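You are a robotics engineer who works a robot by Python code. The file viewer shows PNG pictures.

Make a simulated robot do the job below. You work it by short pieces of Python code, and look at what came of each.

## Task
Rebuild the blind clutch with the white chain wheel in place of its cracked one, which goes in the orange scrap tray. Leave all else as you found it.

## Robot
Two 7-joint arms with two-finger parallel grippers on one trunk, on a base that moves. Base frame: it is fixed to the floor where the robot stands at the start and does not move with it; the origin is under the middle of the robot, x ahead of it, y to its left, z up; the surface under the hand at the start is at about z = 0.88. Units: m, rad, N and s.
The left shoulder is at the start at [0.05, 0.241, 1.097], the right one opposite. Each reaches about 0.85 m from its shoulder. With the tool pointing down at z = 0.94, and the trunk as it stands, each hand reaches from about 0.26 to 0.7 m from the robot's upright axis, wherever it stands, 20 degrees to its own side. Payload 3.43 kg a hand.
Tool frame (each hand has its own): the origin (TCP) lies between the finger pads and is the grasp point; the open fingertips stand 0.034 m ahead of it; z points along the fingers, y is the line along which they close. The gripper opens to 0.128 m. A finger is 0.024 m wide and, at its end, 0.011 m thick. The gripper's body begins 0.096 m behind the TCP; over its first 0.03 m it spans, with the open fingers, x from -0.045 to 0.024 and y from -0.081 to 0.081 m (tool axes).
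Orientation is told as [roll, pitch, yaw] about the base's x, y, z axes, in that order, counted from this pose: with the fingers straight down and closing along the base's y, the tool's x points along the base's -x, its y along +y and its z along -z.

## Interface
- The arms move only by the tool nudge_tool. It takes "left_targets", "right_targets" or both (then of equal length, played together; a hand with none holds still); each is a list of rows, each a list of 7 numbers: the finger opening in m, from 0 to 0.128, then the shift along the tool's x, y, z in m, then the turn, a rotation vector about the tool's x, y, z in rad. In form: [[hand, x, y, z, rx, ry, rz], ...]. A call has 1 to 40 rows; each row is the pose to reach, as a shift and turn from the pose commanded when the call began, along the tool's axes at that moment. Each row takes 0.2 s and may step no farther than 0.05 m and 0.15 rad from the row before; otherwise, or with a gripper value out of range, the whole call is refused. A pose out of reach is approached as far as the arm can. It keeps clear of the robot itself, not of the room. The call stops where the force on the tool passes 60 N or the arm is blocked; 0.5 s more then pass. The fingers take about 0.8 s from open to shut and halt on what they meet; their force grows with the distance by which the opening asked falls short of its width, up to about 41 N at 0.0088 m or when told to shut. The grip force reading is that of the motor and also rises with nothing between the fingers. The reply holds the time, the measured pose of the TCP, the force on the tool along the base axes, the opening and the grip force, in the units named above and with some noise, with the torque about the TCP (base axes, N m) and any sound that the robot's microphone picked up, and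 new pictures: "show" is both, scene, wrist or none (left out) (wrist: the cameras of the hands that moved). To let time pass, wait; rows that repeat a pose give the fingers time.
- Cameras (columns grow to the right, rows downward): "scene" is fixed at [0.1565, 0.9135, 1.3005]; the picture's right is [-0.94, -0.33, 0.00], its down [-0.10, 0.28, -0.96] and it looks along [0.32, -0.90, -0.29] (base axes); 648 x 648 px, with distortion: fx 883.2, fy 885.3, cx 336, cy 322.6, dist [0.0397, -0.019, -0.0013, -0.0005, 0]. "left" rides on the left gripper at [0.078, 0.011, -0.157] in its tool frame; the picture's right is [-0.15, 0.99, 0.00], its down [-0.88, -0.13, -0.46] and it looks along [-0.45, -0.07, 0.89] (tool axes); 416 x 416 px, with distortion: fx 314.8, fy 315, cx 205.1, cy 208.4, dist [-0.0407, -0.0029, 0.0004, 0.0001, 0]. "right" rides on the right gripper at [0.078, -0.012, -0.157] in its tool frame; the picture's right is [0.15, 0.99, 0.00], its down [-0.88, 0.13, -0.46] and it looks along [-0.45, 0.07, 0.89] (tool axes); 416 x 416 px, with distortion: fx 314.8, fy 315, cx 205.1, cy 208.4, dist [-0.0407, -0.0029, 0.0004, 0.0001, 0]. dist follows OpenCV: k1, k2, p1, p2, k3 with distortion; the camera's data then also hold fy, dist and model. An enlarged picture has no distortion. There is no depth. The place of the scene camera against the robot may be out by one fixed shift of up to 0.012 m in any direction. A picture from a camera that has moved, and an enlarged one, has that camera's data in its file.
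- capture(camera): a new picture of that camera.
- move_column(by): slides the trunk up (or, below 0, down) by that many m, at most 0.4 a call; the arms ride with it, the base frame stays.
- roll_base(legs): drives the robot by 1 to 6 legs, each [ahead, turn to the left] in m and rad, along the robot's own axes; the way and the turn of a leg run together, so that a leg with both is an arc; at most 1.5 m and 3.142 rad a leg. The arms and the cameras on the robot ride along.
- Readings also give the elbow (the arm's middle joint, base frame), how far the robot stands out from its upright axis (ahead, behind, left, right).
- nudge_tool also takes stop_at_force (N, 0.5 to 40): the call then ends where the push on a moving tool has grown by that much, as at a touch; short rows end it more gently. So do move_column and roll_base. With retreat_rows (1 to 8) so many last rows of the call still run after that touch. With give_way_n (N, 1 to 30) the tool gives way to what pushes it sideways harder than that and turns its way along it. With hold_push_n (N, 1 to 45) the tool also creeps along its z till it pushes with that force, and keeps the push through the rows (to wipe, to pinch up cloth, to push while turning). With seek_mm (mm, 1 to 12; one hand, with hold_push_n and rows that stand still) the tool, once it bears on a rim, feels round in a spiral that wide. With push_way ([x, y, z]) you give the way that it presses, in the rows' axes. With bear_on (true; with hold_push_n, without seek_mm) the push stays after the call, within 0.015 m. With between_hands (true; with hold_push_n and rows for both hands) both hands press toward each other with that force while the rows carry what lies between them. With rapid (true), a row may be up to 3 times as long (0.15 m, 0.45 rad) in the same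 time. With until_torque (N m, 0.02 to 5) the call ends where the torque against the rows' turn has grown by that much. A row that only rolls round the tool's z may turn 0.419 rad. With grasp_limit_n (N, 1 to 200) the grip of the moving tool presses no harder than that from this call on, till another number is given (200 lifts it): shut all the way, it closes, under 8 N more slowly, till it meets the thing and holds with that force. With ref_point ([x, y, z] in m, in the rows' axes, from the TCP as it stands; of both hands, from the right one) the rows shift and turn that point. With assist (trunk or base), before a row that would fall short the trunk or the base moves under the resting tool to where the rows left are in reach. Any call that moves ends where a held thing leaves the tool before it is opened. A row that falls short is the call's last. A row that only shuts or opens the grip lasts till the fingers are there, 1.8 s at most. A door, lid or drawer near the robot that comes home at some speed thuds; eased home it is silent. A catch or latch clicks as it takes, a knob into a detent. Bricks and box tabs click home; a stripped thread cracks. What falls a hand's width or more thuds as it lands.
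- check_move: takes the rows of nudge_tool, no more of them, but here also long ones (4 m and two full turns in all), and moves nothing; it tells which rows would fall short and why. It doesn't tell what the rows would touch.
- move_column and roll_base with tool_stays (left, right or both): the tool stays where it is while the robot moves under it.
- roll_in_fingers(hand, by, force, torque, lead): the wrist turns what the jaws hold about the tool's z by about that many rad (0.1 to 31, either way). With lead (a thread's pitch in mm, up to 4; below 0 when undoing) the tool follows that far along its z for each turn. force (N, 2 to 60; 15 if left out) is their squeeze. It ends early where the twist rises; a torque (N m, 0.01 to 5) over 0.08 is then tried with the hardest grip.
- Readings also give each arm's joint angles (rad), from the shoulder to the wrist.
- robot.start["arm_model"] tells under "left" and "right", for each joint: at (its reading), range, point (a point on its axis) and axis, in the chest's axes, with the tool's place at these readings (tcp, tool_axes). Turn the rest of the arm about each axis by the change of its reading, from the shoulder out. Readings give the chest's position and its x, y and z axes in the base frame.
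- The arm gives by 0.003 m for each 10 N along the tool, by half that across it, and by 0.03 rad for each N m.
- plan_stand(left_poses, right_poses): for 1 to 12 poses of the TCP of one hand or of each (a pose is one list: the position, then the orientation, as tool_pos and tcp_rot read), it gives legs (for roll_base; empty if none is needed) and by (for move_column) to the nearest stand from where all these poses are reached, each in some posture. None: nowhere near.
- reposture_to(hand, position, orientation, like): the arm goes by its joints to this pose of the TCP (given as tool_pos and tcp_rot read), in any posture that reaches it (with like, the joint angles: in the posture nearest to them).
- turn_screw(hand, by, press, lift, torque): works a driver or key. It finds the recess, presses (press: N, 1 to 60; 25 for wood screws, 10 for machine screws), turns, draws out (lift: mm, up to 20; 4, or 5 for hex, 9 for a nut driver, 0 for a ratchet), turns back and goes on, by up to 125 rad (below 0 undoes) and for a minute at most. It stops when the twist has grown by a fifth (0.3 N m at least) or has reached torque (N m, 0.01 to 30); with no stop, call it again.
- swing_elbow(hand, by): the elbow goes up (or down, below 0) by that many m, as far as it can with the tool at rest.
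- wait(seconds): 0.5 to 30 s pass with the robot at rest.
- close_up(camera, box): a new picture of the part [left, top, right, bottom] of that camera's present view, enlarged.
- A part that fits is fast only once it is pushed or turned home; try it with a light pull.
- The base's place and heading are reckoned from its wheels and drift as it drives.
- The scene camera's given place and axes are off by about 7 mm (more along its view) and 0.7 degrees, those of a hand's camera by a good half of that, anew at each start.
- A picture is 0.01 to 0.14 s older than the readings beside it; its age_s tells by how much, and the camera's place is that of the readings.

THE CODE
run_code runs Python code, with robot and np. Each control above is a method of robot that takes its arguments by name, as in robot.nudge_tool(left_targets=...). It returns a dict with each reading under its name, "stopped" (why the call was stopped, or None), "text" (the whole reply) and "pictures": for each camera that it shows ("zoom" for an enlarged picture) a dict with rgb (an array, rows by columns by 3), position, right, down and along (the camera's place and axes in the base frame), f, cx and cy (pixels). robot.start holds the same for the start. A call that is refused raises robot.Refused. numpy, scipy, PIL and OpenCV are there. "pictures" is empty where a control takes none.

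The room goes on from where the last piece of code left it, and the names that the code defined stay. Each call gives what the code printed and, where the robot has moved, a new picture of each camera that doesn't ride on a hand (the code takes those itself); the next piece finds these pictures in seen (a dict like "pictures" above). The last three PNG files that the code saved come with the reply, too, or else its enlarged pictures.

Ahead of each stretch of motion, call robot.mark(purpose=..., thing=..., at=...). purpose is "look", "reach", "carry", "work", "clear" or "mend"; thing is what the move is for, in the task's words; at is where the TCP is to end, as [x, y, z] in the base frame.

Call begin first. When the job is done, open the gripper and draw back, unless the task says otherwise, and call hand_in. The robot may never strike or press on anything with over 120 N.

Request:
begin()

```text
The code runs in /workdir/runs/start0.
t: 0.0
left_tool_pos: [0.3359, 0.1603, 1.0978]
left_tcp_rot: [-0.001, 0.0, 0.0]
left_wrist_force: [-1.0, -0.3, -0.3]
left_ft_torque: [-0.02, 0.0, -0.06]
left_finger_gap: 0.1278
left_finger_force: 0.0
left_joint angles: [1.95, 0.682, -1.19, 1.929, -1.03, 2.011, -1.712]
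left_elbow: [0.282, 0.4216, 1.1984]
right_tool_pos: [0.6092, -0.099, 1.0629]
right_tcp_rot: [0.0, 0.0, -0.002]
right_wrist_force: [-0.3, -0.1, 0.0]
right_ft_torque: [0.03, 0.0, 0.0]
right_finger_gap: 0.1283
right_finger_force: 0.1
right_joint angles: [1.915, -0.11, -1.545, 0.255, -1.468, 1.897, -2.754]
right_elbow: [0.3388, -0.1885, 1.2007]
trunk travel left (down, up): [-0.269, 0.132]
robot x, y, heading: [-0.0022, 0.0001, 0.001]
stands out: [0.653, 0.28, 0.49, 0.297]
chest position: [0.0006, 0.0006, 1.0977]
chest axes: [[1.0, 0.0, 0.0], [0.0, 1.0, 0.0], [0.0, 0.0, 1.0]]
at 0 s; pictures: scene
```

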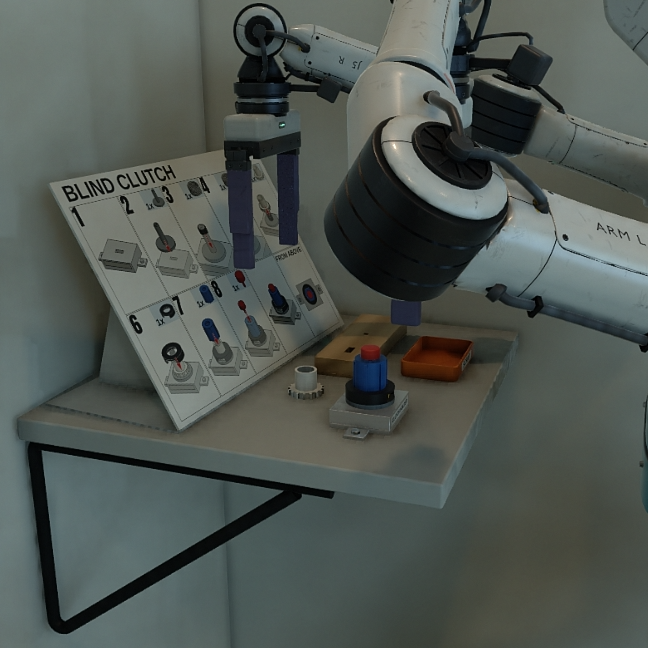

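```python
from PIL import Image
import cv2, json
def save(p,name,scale=1):
    im=Image.fromarray(np.asarray(p['rgb']).astype(np.uint8))
    if scale!=1: im=im.resize((int(im.width*scale),int(im.height*scale)),Image.LANCZOS)
    im.save(name)
print(robot.start.keys())
r=robot.close_up(camera='scene',box=[40,130,360,450]); print(r['text']); print({k:(v if k!='rgb' else v.shape) for k,v in r['pictures']['zoom'].items()})
save(r['pictures']['zoom'],'a.png')
L0=robot.capture(camera='left'); R0=robot.capture(camera='right')
save(L0['pictures']['left'],'b.png',2); save(R0['pictures']['right'],'c.png',2)
print({k:(v if k!='rgb' else v.shape) for k,v in L0['pictures']['left'].items()})
print({k:(v if k!='rgb' else v.shape) for k,v in R0['pictures']['right'].items()})
```

```text
dict_keys(['stopped', 'text', 't', 'left_tool_pos', 'left_tcp_rot', 'left_wrist_force', 'left_ft_torque', 'left_finger_gap', 'left_finger_force', 'left_joint angles', 'left_elbow', 'right_tool_pos', 'right_tcp_rot', 'right_wrist_force', 'right_ft_torque', 'right_finger_gap', 'right_finger_force', 'right_joint angles', 'right_elbow', 'trunk travel left (down, up)', 'robot x, y, heading', 'stands out', 'chest position', 'chest axes', 'pictures', 'arm_model'])
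2.03 times; it has an f, cx and cy of its own
{'position': array([0.1565, 0.9135, 1.3005]), 'right': array([-0.9434, -0.3316,  0.    ]), 'down': array([-0.0967,  0.2752, -0.9565]), 'along': array([ 0.3172, -0.9024, -0.2917]), 'f': 1795.5, 'cx': 599.0, 'cy': 389.5, 'age_s': 0.102, 'rgb': (648, 648, 3)}
{'position': array([0.2598, 0.1716, 1.2563]), 'right': array([ 1.440e-01,  9.895e-01, -4.000e-04]), 'down': array([ 0.8805, -0.1279,  0.4563]), 'along': array([ 0.4515, -0.0661, -0.8898]), 'f': 314.8, 'cx': 205.1, 'cy': 208.4, 'fy': 315.0, 'dist': array([-0.0407, -0.0029,  0.0004,  0.0001,  0.    ]), 'model': 'radial', 'age_s': 0.021, 'rgb': (416, 416, 3)}
{'position': array([ 0.5302, -0.1102,  1.2194]), 'right': array([-1.455e-01,  9.893e-01, -2.000e-04]), 'down': array([0.881 , 0.1296, 0.4551]), 'along': array([ 0.4502,  0.0661, -0.8905]), 'f': 314.8, 'cx': 205.1, 'cy': 208.4, 'fy': 315.0, 'dist': array([-0.0407, -0.0029,  0.0004,  0.0001,  0.    ]), 'model': 'radial', 'age_s': 0.032, 'rgb': (416, 416, 3)}
at 0 s; pictures: a.png, b.png, c.png
```

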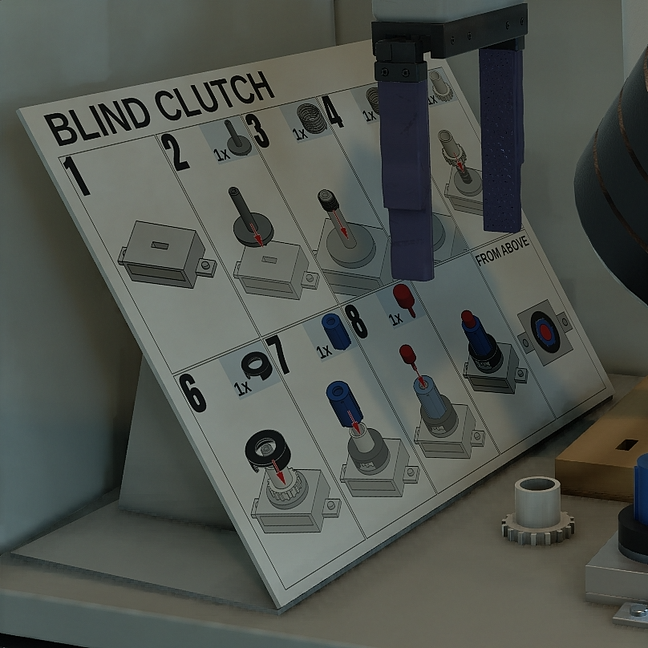

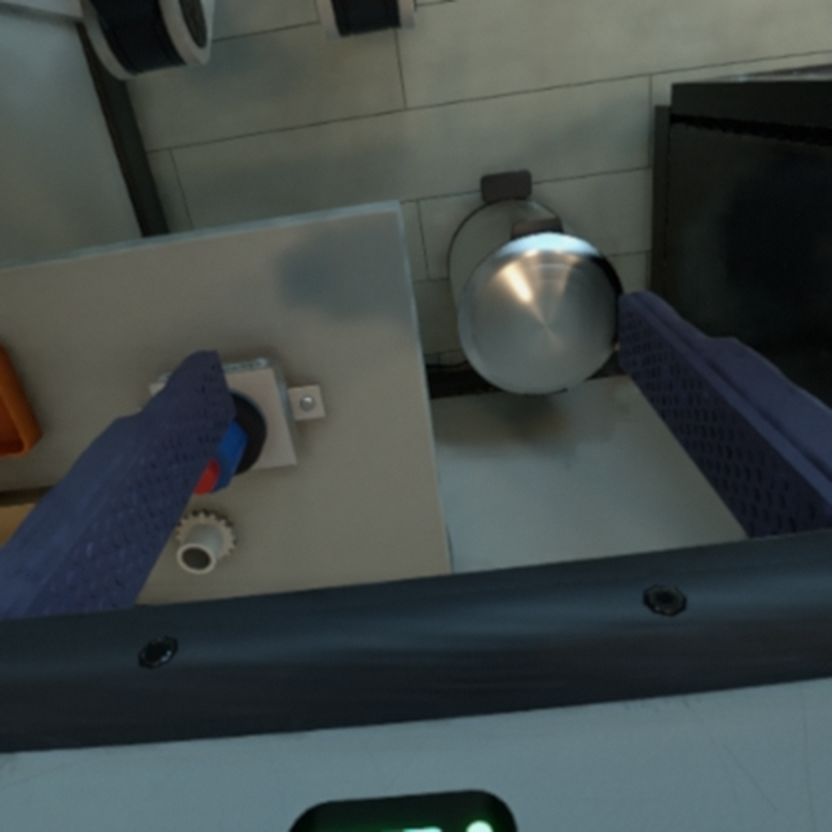

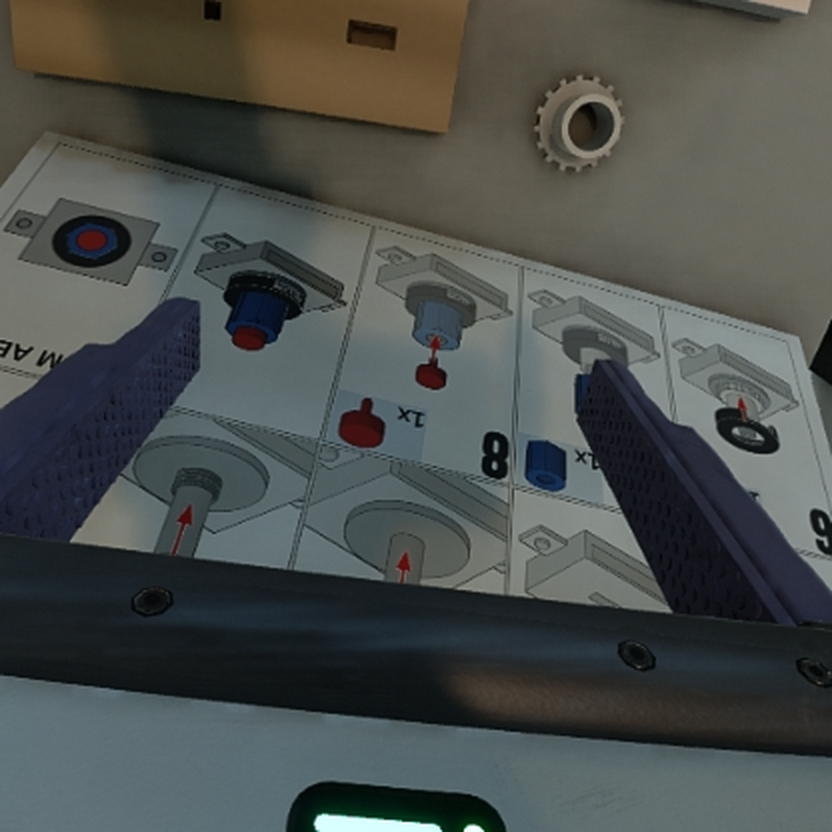

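```python
def zoom(cam,box,name=None,scale=1,gain=1):
    r=robot.close_up(camera=cam,box=[int(b) for b in box]); p=r['pictures']['zoom']
    if name:
        q=dict(p); q['rgb']=np.clip(np.asarray(p['rgb']).astype(float)*gain,0,255); save(q,name,scale)
    return p
Z1=zoom('scene',[300,330,420,450],'a.png',1.5,1.6)
Z2=zoom('scene',[110,160,230,280],'b.png',1.5,1.6)
Z3=zoom('scene',[140,270,280,410],'c.png',1.5,1.6)
```

```text
at 0 s; pictures: a.png, b.png, c.png
```

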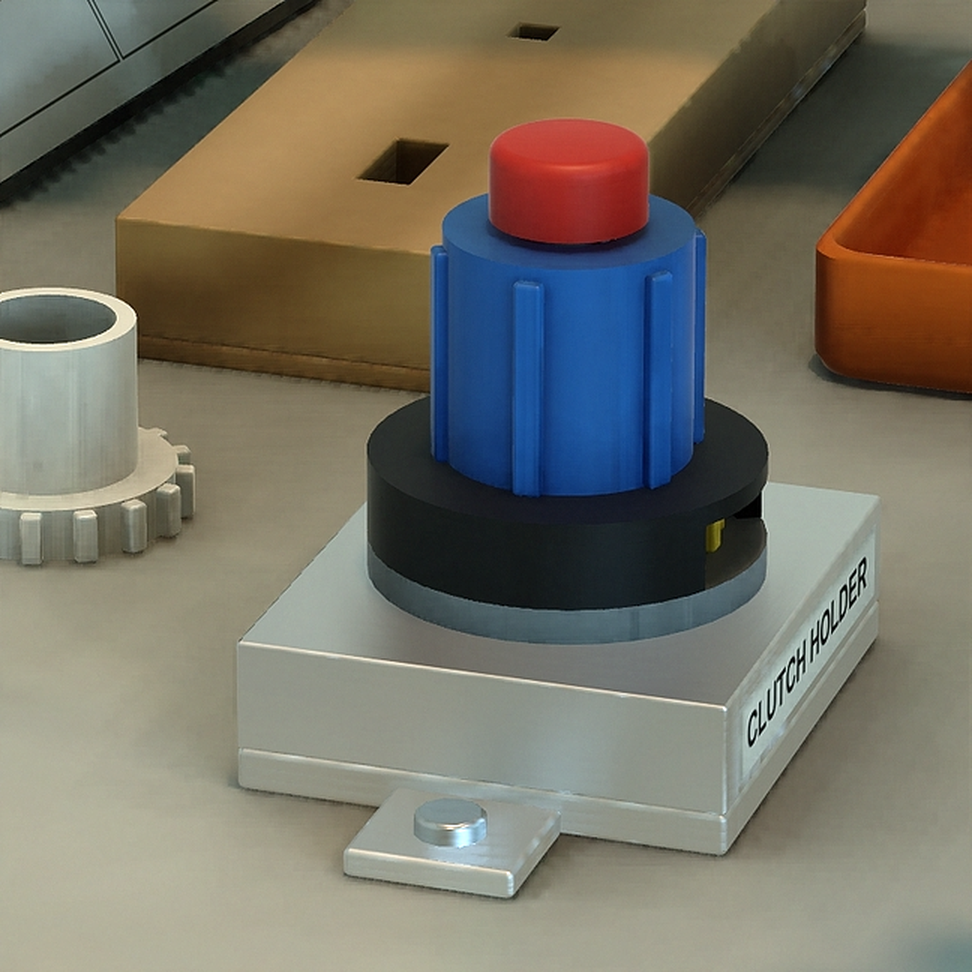

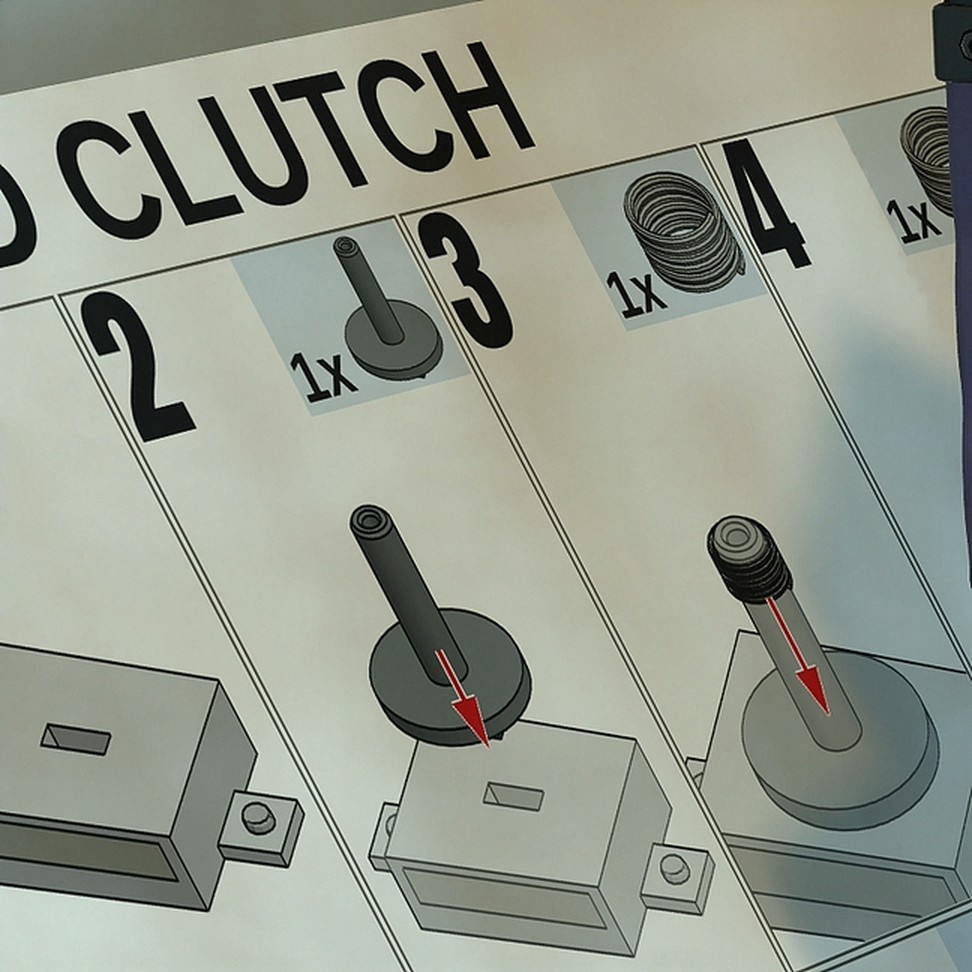

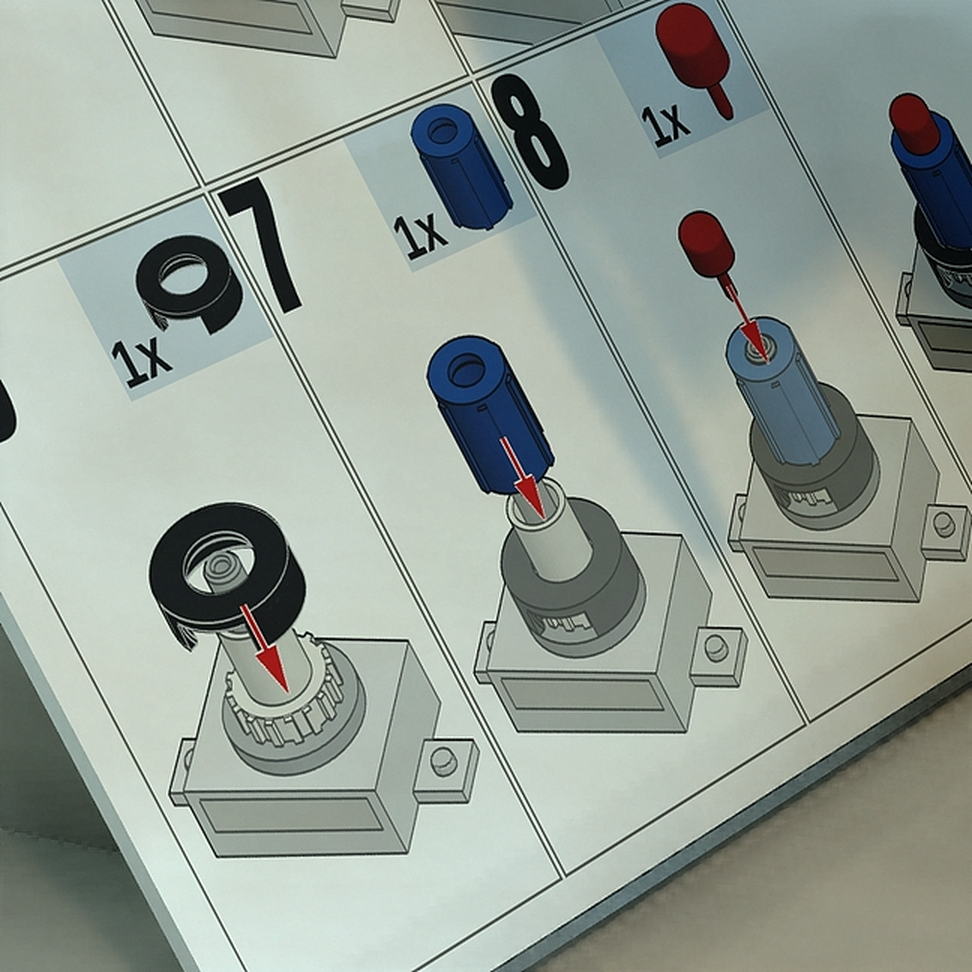

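```python
Z4=zoom('scene',[200,150,310,260],'a.png',1.5,1.6)
Z5=zoom('scene',[230,240,340,350],'b.png',1.5,1.6)
Z6=zoom('scene',[280,260,490,470],'c.png',1.5,1.6)
```

```text
at 0 s; pictures: a.png, b.png, c.png
```

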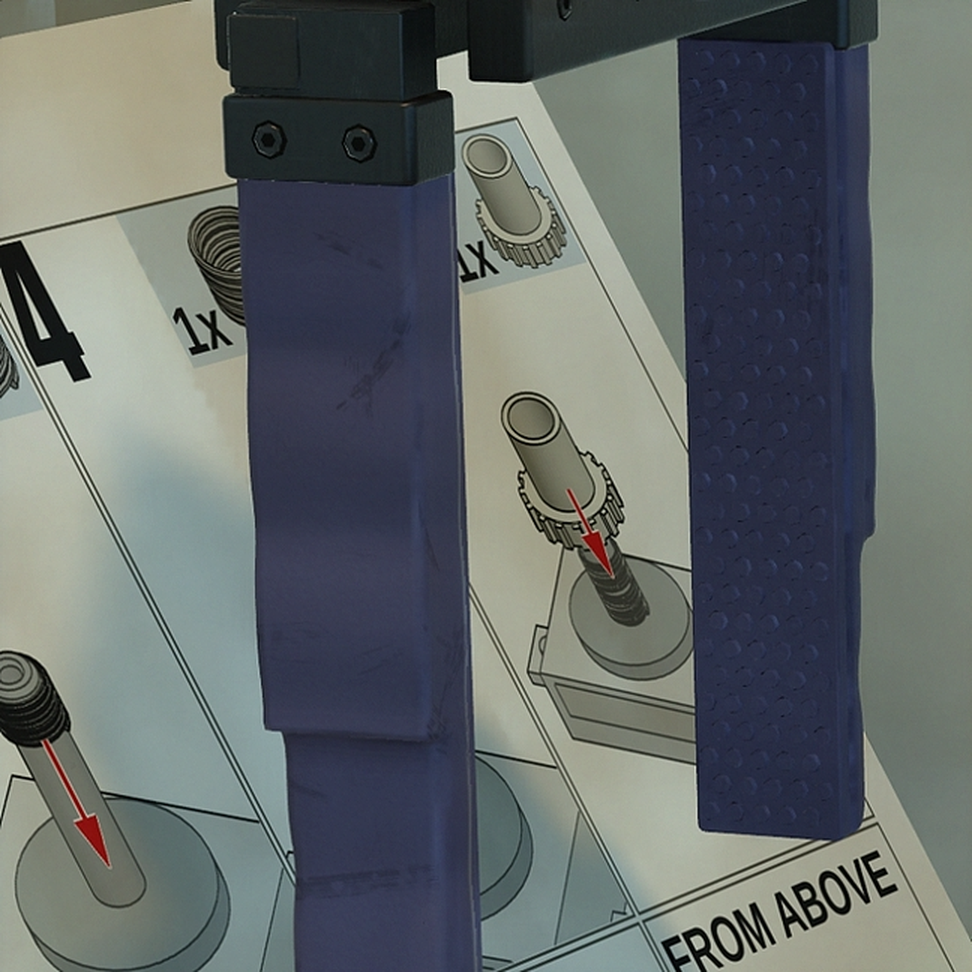

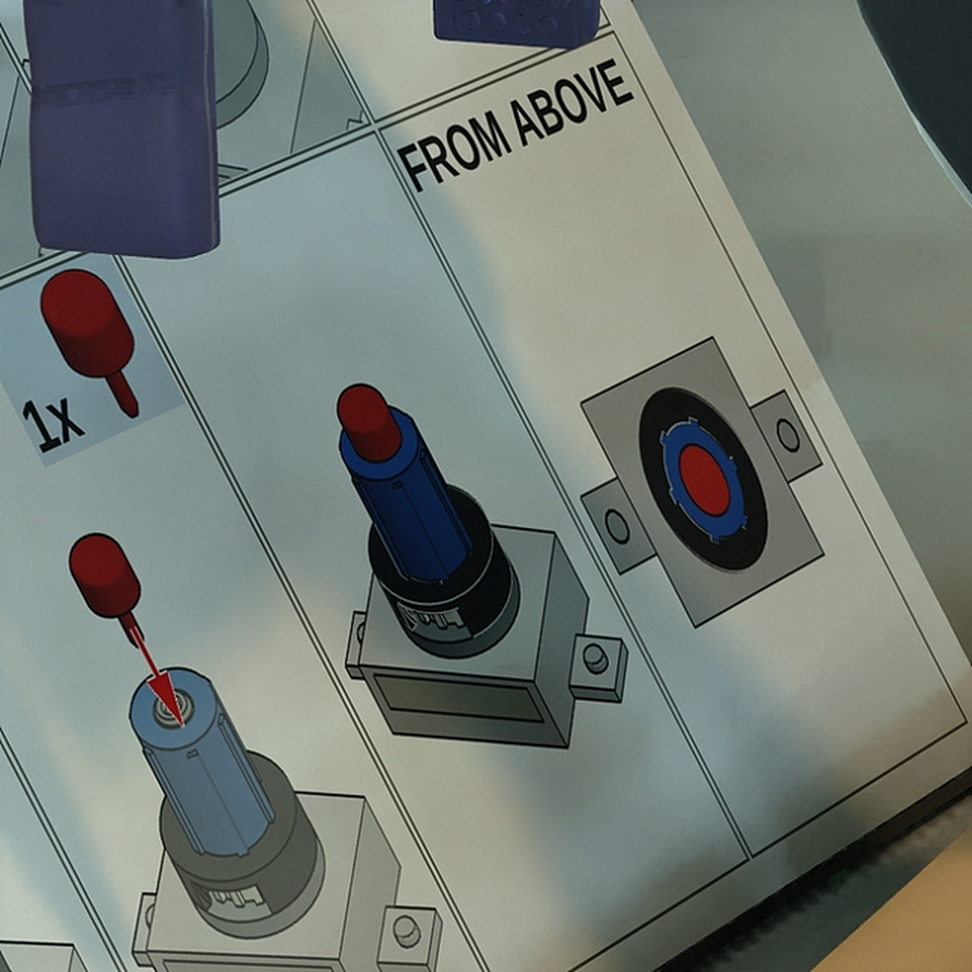

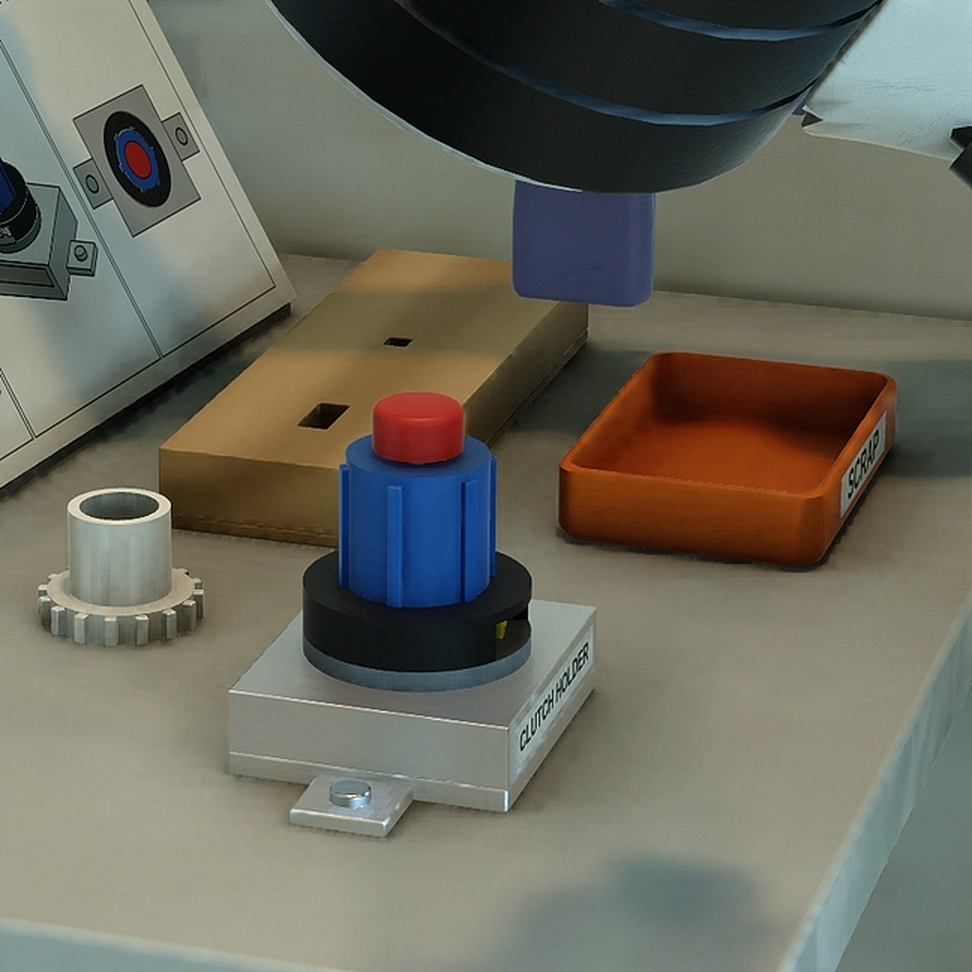

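```python
ZL1=zoom('left',[50,160,190,300],'a.png',2,1.5)
ZR1=zoom('right',[240,10,340,110],'b.png',2,1.5)
ZR2=zoom('right',[0,0,240,240],'c.png',2,1.5)
for z in (ZL1,ZR1,ZR2,Z1,Z6): print({k:(v if k!='rgb' else v.shape) for k,v in z.items()})
print(robot.start['arm_model'])
```

```text
{'position': array([0.2598, 0.1716, 1.2563]), 'right': array([ 1.440e-01,  9.895e-01, -4.000e-04]), 'down': array([ 0.8805, -0.1279,  0.4563]), 'along': array([ 0.4515, -0.0661, -0.8898]), 'f': 921.3, 'cx': 460.2, 'cy': 143.8, 'age_s': 0.021, 'rgb': (416, 416, 3)}
{'position': array([ 0.5302, -0.1102,  1.2194]), 'right': array([-1.455e-01,  9.893e-01, -2.000e-04]), 'down': array([0.881 , 0.1296, 0.4551]), 'along': array([ 0.4502,  0.0661, -0.8905]), 'f': 1248.6, 'cx': -136.4, 'cy': 808.0, 'age_s': 0.032, 'rgb': (416, 416, 3)}
{'position': array([ 0.5302, -0.1102,  1.2194]), 'right': array([-1.455e-01,  9.893e-01, -2.000e-04]), 'down': array([0.881 , 0.1296, 0.4551]), 'along': array([ 0.4502,  0.0661, -0.8905]), 'f': 524.5, 'cx': 356.5, 'cy': 362.2, 'age_s': 0.032, 'rgb': (416, 416, 3)}
{'position': array([0.1565, 0.9135, 1.3005]), 'right': array([-0.9434, -0.3316,  0.    ]), 'down': array([-0.0967,  0.2752, -0.9565]), 'along': array([ 0.3172, -0.9024, -0.2917]), 'f': 4769.7, 'cx': 194.3, 'cy': -39.2, 'age_s': 0.102, 'rgb': (648, 648, 3)}
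{'position': array([0.1565, 0.9135, 1.3005]), 'right': array([-0.9434, -0.3316,  0.    ]), 'down': array([-0.0967,  0.2752, -0.9565]), 'along': array([ 0.3172, -0.9024, -0.2917]), 'f': 2727.1, 'cx': 172.9, 'cy': 193.3, 'age_s': 0.102, 'rgb': (648, 648, 3)}
{'left': {'at': [1.94936, 0.6833, -1.18997, 1.92859, -1.03044, 2.00992, -1.71234], 'range': [[-1.15192, 2.96706], [-0.40143, 2.56563], [-2.56563, 2.56563], [0.03491, 2.51327], [-2.86234, 2.86234], [-2.00713, 2.00713], [-3.00197, 3.00197]], 'point': [[0.05, 0.1768, 0.0], [0.05, 0.2412, 0.0], [0.117, 0.2999, 0.0267], [0.2815, 0.4225, 0.1001], [0.3103, 0.3433, 0.1503], [0.3366, 0.1606, 0.2372], [0.3366, 0.1606, 0.1822]], 'axis': [[0.0, -1.0, 0.0], [-0.3696, 0.0, 0.9292], [-0.7206, -0.6313, -0.2866], [0.5612, -0.2883, -0.7759], [-0.129, 0.8955, -0.426], [0.9898, 0.1425, -0.0001], [0.0, 0.001, 1.0]], 'slides': [False, False, False, False, False, False, False], 'tcp': [0.3366, 0.1604, 0.0012], 'tool_axes': [[-1.0, -0.0015, 0.0], [-0.0015, 1.0, -0.001], [0.0, -0.001, -1.0]]}, 'right': {'at': [1.9148, -0.10926, -1.54497, 0.25569, -1.46817, 1.89752, -2.75396], 'range': [[-1.15192, 2.96706], [-0.40143, 2.56563], [-2.56563, 2.56563], [0.03491, 2.51327], [-2.86234, 2.86234], [-2.00713, 2.00713], [-3.00197, 3.00197]], 'point': [[0.05, -0.1767, 0.0], [0.05, -0.2411, 0.0], [0.137, -0.231, 0.0312], [0.3379, -0.1874, 0.1037], [0.429, -0.1719, 0.1364], [0.6079, -0.0991, 0.202], [0.6079, -0.0991, 0.147]], 'axis': [[0.0, -1.0, 0.0], [0.3373, 0.0, -0.9414], [0.9358, 0.1091, 0.3353], [-0.3345, -0.0256, 0.942], [0.8772, 0.3569, 0.3212], [-0.3768, 0.9263, 0.0001], [0.0003, 0.0002, -1.0]], 'slides': [False, False, False, False, False, False, False], 'tcp': [0.608, -0.099, -0.034], 'tool_axes': [[-1.0, 0.0013, -0.0003], [0.0013, 1.0, 0.0002], [0.0003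, 0.0002, -1.0]]}}
at 0 s; pictures: a.png, b.png, c.png
```

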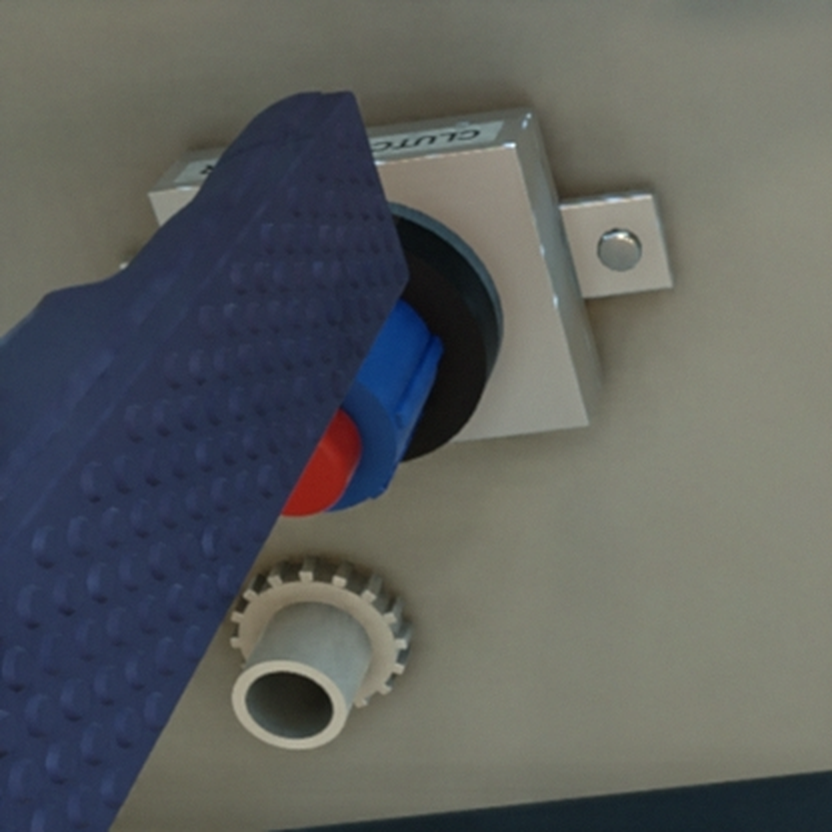

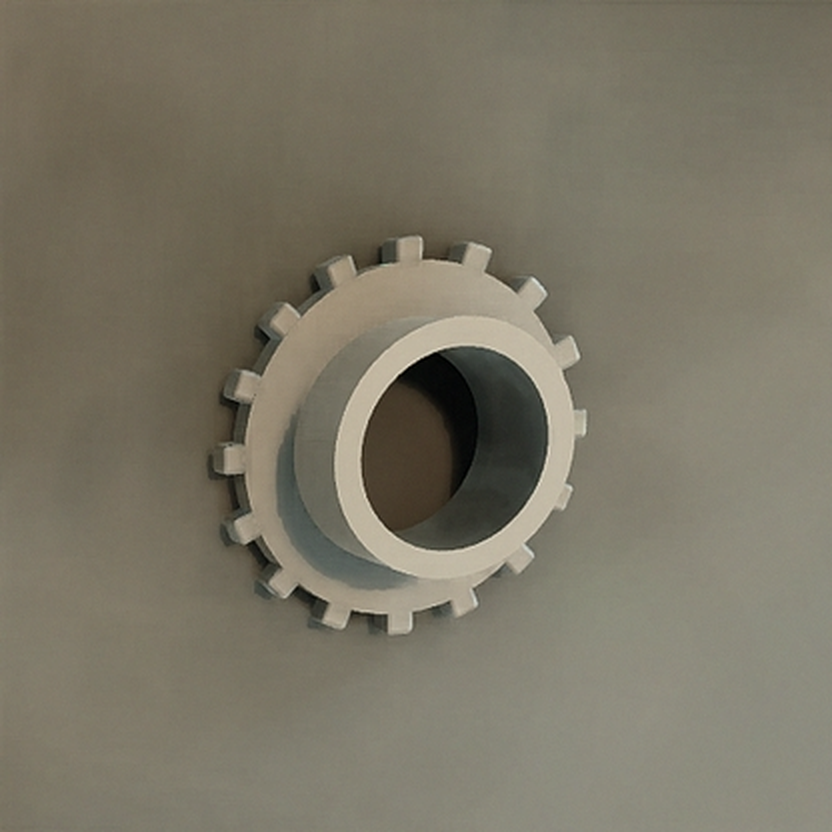

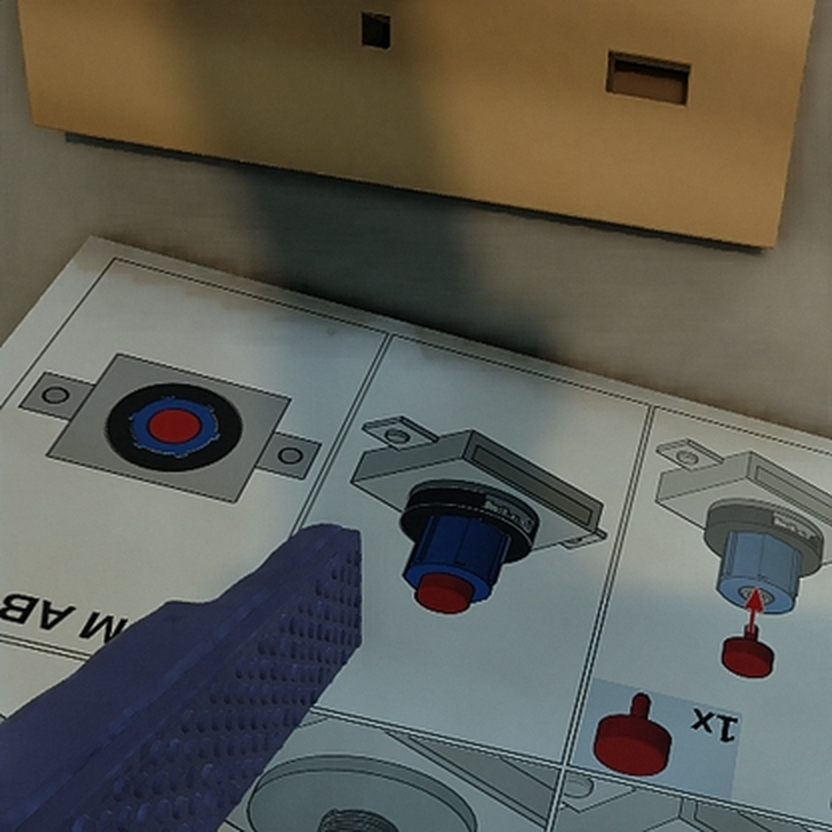

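```python
np.set_printoptions(precision=4,suppress=True,linewidth=160)
def ray(p,u,v,s=1):
    # u,v in an image upscaled by s
    u=(u+0.5)/s-0.5; v=(v+0.5)/s-0.5
    if 'dist' in p:
        K=np.array([[p['f'],0,p['cx']],[0,p['fy'],p['cy']],[0,0,1.]])
        x,y=cv2.undistortPoints(np.array([[[u,v]]],float),K,np.array(p['dist'],float))[0,0]
    else: x=(u-p['cx'])/p['f']; y=(v-p['cy'])/p['f']
    d=np.array(p['along'])+x*np.array(p['right'])+y*np.array(p['down'])
    return np.array(p['position'],float),d/np.linalg.norm(d)
def onz(p,u,v,z,s=1):
    o,d=ray(p,u,v,s); return o+d*(z-o[2])/d[2]
def proj(p,X,s=1):
    X=np.atleast_2d(X)-np.array(p['position'])
    x=X@p['right']/(X@p['along']); y=X@p['down']/(X@p['along'])
    if 'dist' in p:
        k1,k2,p1,p2,k3=p['dist']; r2=x*x+y*y; k=1+k1*r2+k2*r2*r2
        x,y=x*k+2*p1*x*y+p2*(r2+2*x*x), y*k+p1*(r2+2*y*y)+2*p2*x*y
    u=p['cx']+p['f']*x; v=p['cy']+p.get('fy',p['f'])*y
    return np.stack([(u+0.5)*s-0.5,(v+0.5)*s-0.5],1)
def tri(*rs):
    A=np.zeros((3,3));b=np.zeros(3)
    for o,d in rs:
        M=np.eye(3)-np.outer(d,d);A+=M;b+=M@o
    X=np.linalg.solve(A,b)
    return X,[round(float(np.linalg.norm(np.cross(X-o,d))),4) for o,d in rs]
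print('wheel top',tri(ray(ZL1,290,704,2),ray(ZR1,454,447,2),ray(Z6,120,505,1.5)))
print('wheel top LR',tri(ray(ZL1,290,704,2),ray(ZR1,454,447,2)))
print('screw',tri(ray(ZL1,619,251,2),ray(Z1,450,813,1.5)))
print('holder near-left top',tri(ray(ZL1,517,145,2),ray(Z1,726,709,1.5)))
print('holder far-left top',tri(ray(ZL1,588,425,2),ray(Z1,239,642,1.5)))
print('holder near-right top',tri(ray(ZL1,150,193,2),ray(Z1,879,496,1.5)))
print('sq hole',tri(ray(ZR2,376,30,2),ray(Z1,534,32,1.5)))
print('slot',tri(ray(ZR2,648,78,2),ray(Z1,404,162,1.5)))
print('block corner',tri(ray(ZR2,776,248,2),ray(Z1,117,217,1.5)))
print('block corner2',tri(ray(ZR2,33,124,2),ray(Z6,380,249,1.5)))
print('card corner',tri(ray(ZR2,92,236,2),ray(Z6,296,300,1.5)))
S0=robot.start['pictures']['scene']
for n,uv in dict(shelfNL=(443,487),shelfFL=(18,419),shelfNR=(519,333),card=(180,431)).items(): print(n,onz(S0,*uv,0.88))
for n,uv in dict(t1=(560,462),t2=(835,500),t3=(898,376),t4=(655,351)).items(): print(n,onz(Z6,*uv,0.908,1.5))
print('tray bottom',onz(Z6,815,566,0.88,1.5))
```

```text
wheel top (array([ 0.5255, -0.0256,  0.923 ]), [0.013, 0.0066, 0.0105])
wheel top LR (array([ 0.5298, -0.0248,  0.9014]), [0.0013, 0.0013])
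screw (array([0.4211, 0.0856, 0.9133]), [0.0044, 0.0044])
holder near-left top (array([0.3875, 0.0752, 0.9295]), [0.0033, 0.0033])
holder far-left top (array([0.4544, 0.0737, 0.9276]), [0.0053, 0.0053])
holder near-right top (array([0.3857, 0.0041, 0.9334]), [0.0034, 0.0034])
sq hole (array([ 0.5058, -0.1937,  0.9299]), [0.0036, 0.0036])
slot (array([ 0.5068, -0.13  ,  0.9272]), [0.0026, 0.0026])
block corner (array([ 0.5405, -0.0928,  0.9263]), [0.0007, 0.0007])
block corner2 (array([ 0.5368, -0.273 ,  0.9337]), [0.0036, 0.0036])
card corner (array([ 0.5629, -0.2712,  0.9151]), [0.0022, 0.0022])
shelfNL [0.3224 0.1145 0.88  ]
shelfFL [0.8418 0.112  0.88  ]
shelfNR [ 0.3242 -0.4297  0.88  ]
card [0.6419 0.0798 0.88  ]
t1 [ 0.4449 -0.1689  0.908 ]
t2 [ 0.3633 -0.1634  0.908 ]
t3 [ 0.3679 -0.2805  0.908 ]
t4 [ 0.4446 -0.2802  0.908 ]
tray bottom [ 0.3721 -0.1831  0.88  ]
at 0 s; pictures: none, as the robot has not moved
```

```python
from scipy.spatial.transform import Rotation as Rot, Slerp
from scipy.optimize import least_squares
def adj(p,e):
    # e: shift (base) and rotvec (base)
    q=dict(p); Rm=Rot.from_rotvec(e[3:6]).as_matrix()
    q['position']=np.array(p['position'])+e[:3]
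    for k in('right','down','along'): q[k]=Rm@np.array(p[k])
    return q
obs=[('w','L',ZL1,290,704,2),('w','R',ZR1,454,447,2),('w','S',Z6,120,505,1.5),
('sc','L',ZL1,619,251,2),('sc','S',Z1,450,813,1.5),('h1','L',ZL1,517,145,2),('h1','S',Z1,726,709,1.5),
('h2','L',ZL1,588,425,2),('h2','S',Z1,239,642,1.5),('h3','L',ZL1,150,193,2),('h3','S',Z1,879,496,1.5),
('sq','R',ZR2,376,30,2),('sq','S',Z1,534,32,1.5),('sl','R',ZR2,648,78,2),('sl','S',Z1,404,162,1.5),
('b1','R',ZR2,776,248,2),('b1','S',Z1,117,217,1.5),('b2','R',ZR2,33,124,2),('b2','S',Z6,380,249,1.5),
('h2','R',R0['pictures']['right'],808,13,2)]
names=sorted({o[0] for o in obs})
def res(x):
    E=dict(S=x[:6],L=x[6:12],R=x[12:18]);P=dict(zip(names,x[18:].reshape(-1,3)));r=[]
    for n,c,p,u,v,s in obs: r+=list((proj(adj(p,E[c]),P[n],s)[0]-[u,v])/2.5)
    r+=list(x[:3]/0.008)+list(x[3:6]/0.008)+list(x[6:9]/0.0025)+list(x[9:12]/0.0045)+list(x[12:15]/0.0025)+list(x[15:18]/0.0045)
    r+=[(P['h1'][2]-P['h2'][2])/3e-4,(P['h1'][2]-P['h3'][2])/3e-4]+[(P['sq'][2]-P[k][2])/3e-4 for k in('sl','b1','b2')]
    return np.array(r)
sol=least_squares(res,np.r_[np.zeros(18),np.tile([0.45,0,0.9],len(names))])
print(sol.x[:18].reshape(3,6),sol.cost); print(dict(zip(names,sol.x[18:].reshape(-1,3))))
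R0m=np.diag([-1.,1,-1])
def Rrpy(rpy): return Rot.from_euler('xyz',rpy).as_matrix()@R0m
def Ryaw(deg): return Rrpy([0,0,np.radians(deg)])
last=robot.start
cmd={h:[np.array(last[h+'_tool_pos'],float),Rrpy(last[h+'_tcp_rot']),0.128] for h in('left','right')}
def row(h,p,R,g):
    p0,Rc,_=cmd[h]
    return [float(g)]+list(map(float,Rc.T@(np.array(p)-p0)))+list(map(float,Rot.from_matrix(Rc.T@R).as_rotvec()))
for yaw in(0,-70,-90):
    print(yaw,robot.check_move(left_targets=[row('left',[0.42,0.035,1.05],Ryaw(yaw),0.05),row('left',[0.42,0.035,0.98],Ryaw(yaw),0.05)])['text'])
print(L0['text'],L0.keys())
```

```text
[[-0.0001  0.0058 -0.0115  0.0133  0.0009 -0.0002]
 [ 0.0002 -0.0017  0.0005 -0.0023 -0.0007 -0.0006]
 [-0.0002  0.0012  0.0006  0.0015  0.0003 -0.0001]] 3.883883117115127
{'b1': array([ 0.5419, -0.0892,  0.8985]), 'b2': array([ 0.5411, -0.2899,  0.8985]), 'h1': array([0.3969, 0.0625, 0.8968]), 'h2': array([0.4668, 0.0618, 0.8967]), 'h3': array([ 0.3968, -0.018 ,  0.8968]), 'sc': array([0.4318, 0.0746, 0.8816]), 'sl': array([ 0.5068, -0.1293,  0.8985]), 'sq': array([ 0.5067, -0.1998,  0.8985]), 'w': array([ 0.5287, -0.0251,  0.9059])}
0 every row is in reach
-70 every row is in reach
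-90 left hand would fall short: row 1, 2 (row 1: joint 6, 7 at its end (1 is at the shoulder); short by 0.029 m and 0.279 rad; another posture of the arm reaches the last pose; with assist the robot looks for a place from which the rows are in reach)
taken dict_keys(['stopped', 'text', 'taken', 'pictures'])
at 0 s; pictures: scene
```

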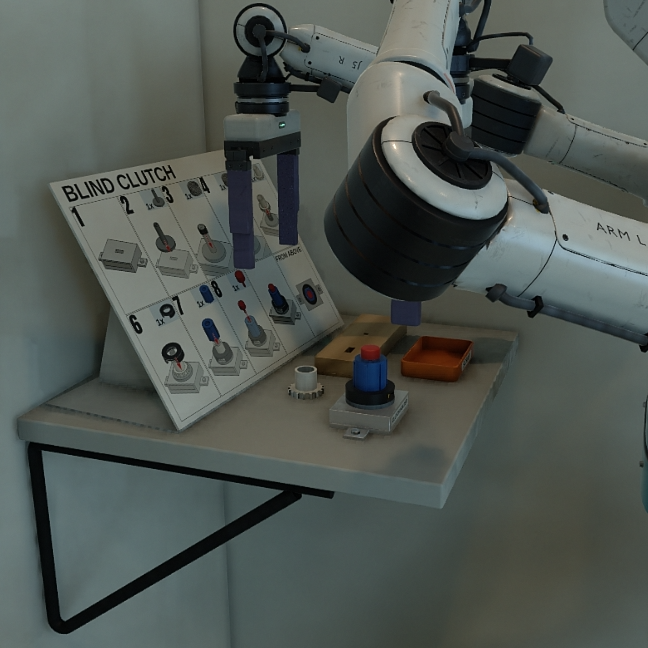

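```python
log=[]
def meas(h,r=None):
    r=r or last
    return np.array(r[h+'_tool_pos'],float),Rrpy(r[h+'_tcp_rot'])
def show(r,hs=('left','right')):
    print('t',r.get('t'),'stopped:',r['stopped'])
    for h in hs:
        if h+'_tool_pos' in r: print(' ',h,r[h+'_tool_pos'],r[h+'_tcp_rot'],'F',r[h+'_wrist_force'],'T',r[h+'_ft_torque'],'gap',r[h+'_finger_gap'],'grip',r[h+'_finger_force'])
    known=set(robot.start.keys())
    for k in r:
        if k not in known: print('  ',k,':',r[k])
def send(paths,**kw):
    # paths: {hand:[(p,R,g),...]}
    global last
    n=max(len(v) for v in paths.values()); a={}
    for h,v in paths.items():
        v=list(v)+[v[-1]]*(n-len(v)); a[h+'_targets']=[row(h,*w) for w in v]
    r=robot.nudge_tool(**a,**kw); last={**last,**r}; log.append(r)
    for h,v in paths.items():
        if r['stopped'] or 'hold_push_n' in kw or 'give_way_n' in kw:
            p,R=meas(h); cmd[h]=[p,R if 'give_way_n' in kw else v[-1][1],v[-1][2]]
        else: cmd[h]=[np.array(v[-1][0],float),v[-1][1],v[-1][2]]
    show(r,list(paths)); return r
def path(h,pts,R=None,g=None,v=0.18,rnd=0.025,rs=(0,1),gs=(0,1),n=None,nmin=2):
    p0,Ra,g0=cmd[h]; R=Ra if R is None else R; g=g0 if g is None else g
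    P=[p0]+[np.array(p,float) for p in pts]; D=[P[0]]
    for i in range(1,len(P)-1):
        a=P[i-1]-P[i]; b=P[i+1]-P[i]; la,lb=np.linalg.norm(a),np.linalg.norm(b)
        rr=rnd[i-1] if hasattr(rnd,'__len__') else rnd
        A=P[i]+a/la*min(rr,la*(0.95 if i==1 else 0.5)); B=P[i]+b/lb*min(rr,lb*(0.95 if i==len(P)-2 else 0.5))
        D+=[(1-t)**2*A+2*t*(1-t)*P[i]+t*t*B for t in np.linspace(0,1,12)]
    D.append(P[-1]); D=np.array(D); s=np.r_[0,np.cumsum(np.linalg.norm(np.diff(D,axis=0),axis=1))]; L=s[-1]
    rv=Rot.from_matrix(Ra.T@R).as_rotvec()
    if n is None: n=max(nmin,int(np.ceil(1.5*L/(v*0.2))),int(np.ceil(1.5*np.linalg.norm(rv)/(rs[1]-rs[0])/0.145)))
    out=[]
    for k in range(1,n+1):
        t=k/n; u=3*t*t-2*t**3
        p=np.array([np.interp(u*L,s,D[:,j]) for j in range(3)]) if L>1e-9 else P[-1]
        ur=np.clip((u-rs[0])/(rs[1]-rs[0]),0,1); ug=np.clip((u-gs[0])/(gs[1]-gs[0]),0,1)
        out.append((p,Ra@Rot.from_rotvec(rv*ur).as_matrix(),g0+(g-g0)*ug))
    return out
C=np.array([0.432,0.022])
robot.mark(purpose='reach',thing='red pin of the blind clutch',at=[0.432,0.022,1.02])
r=send({'left':path('left',[[*C,1.06],[*C,1.02]],Ryaw(-50),0.056,rs=(0,0.9),gs=(0.1,0.8),rnd=0.03)})
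print(r['left_joint angles'],r['left_elbow'],r['chest position'])
L1=robot.capture(camera='left')['pictures']['left']; save(L1,'a.png',2); M_L1=meas('left')
uv=proj(L1,[*C,0.93])[0]
ZL2=zoom('left',[uv[0]-75,uv[1]-75,uv[0]+75,uv[1]+75],'b.png',2,1.5)
Z7=zoom('scene',[305,285,435,415],'c.png',1.5,1.6)
```

```text
t 2.6 stopped: None
  left [0.4325, 0.0225, 1.0207] [0.001, 0.004, -0.871] F [0.7, -0.6, 0.0] T [0.03, 0.0, 0.0] gap 0.056 grip 0.2
   left joints allow a turn about the tool's z of : [0.349, -6.283]
[1.913, 0.257, -1.504, 1.522, -1.244, 1.738, -2.707] [0.3363, 0.3026, 1.2013] [-0.0007, 0.0005, 1.0974]
at 3 s; pictures: scene, a.png, b.png, c.png
```

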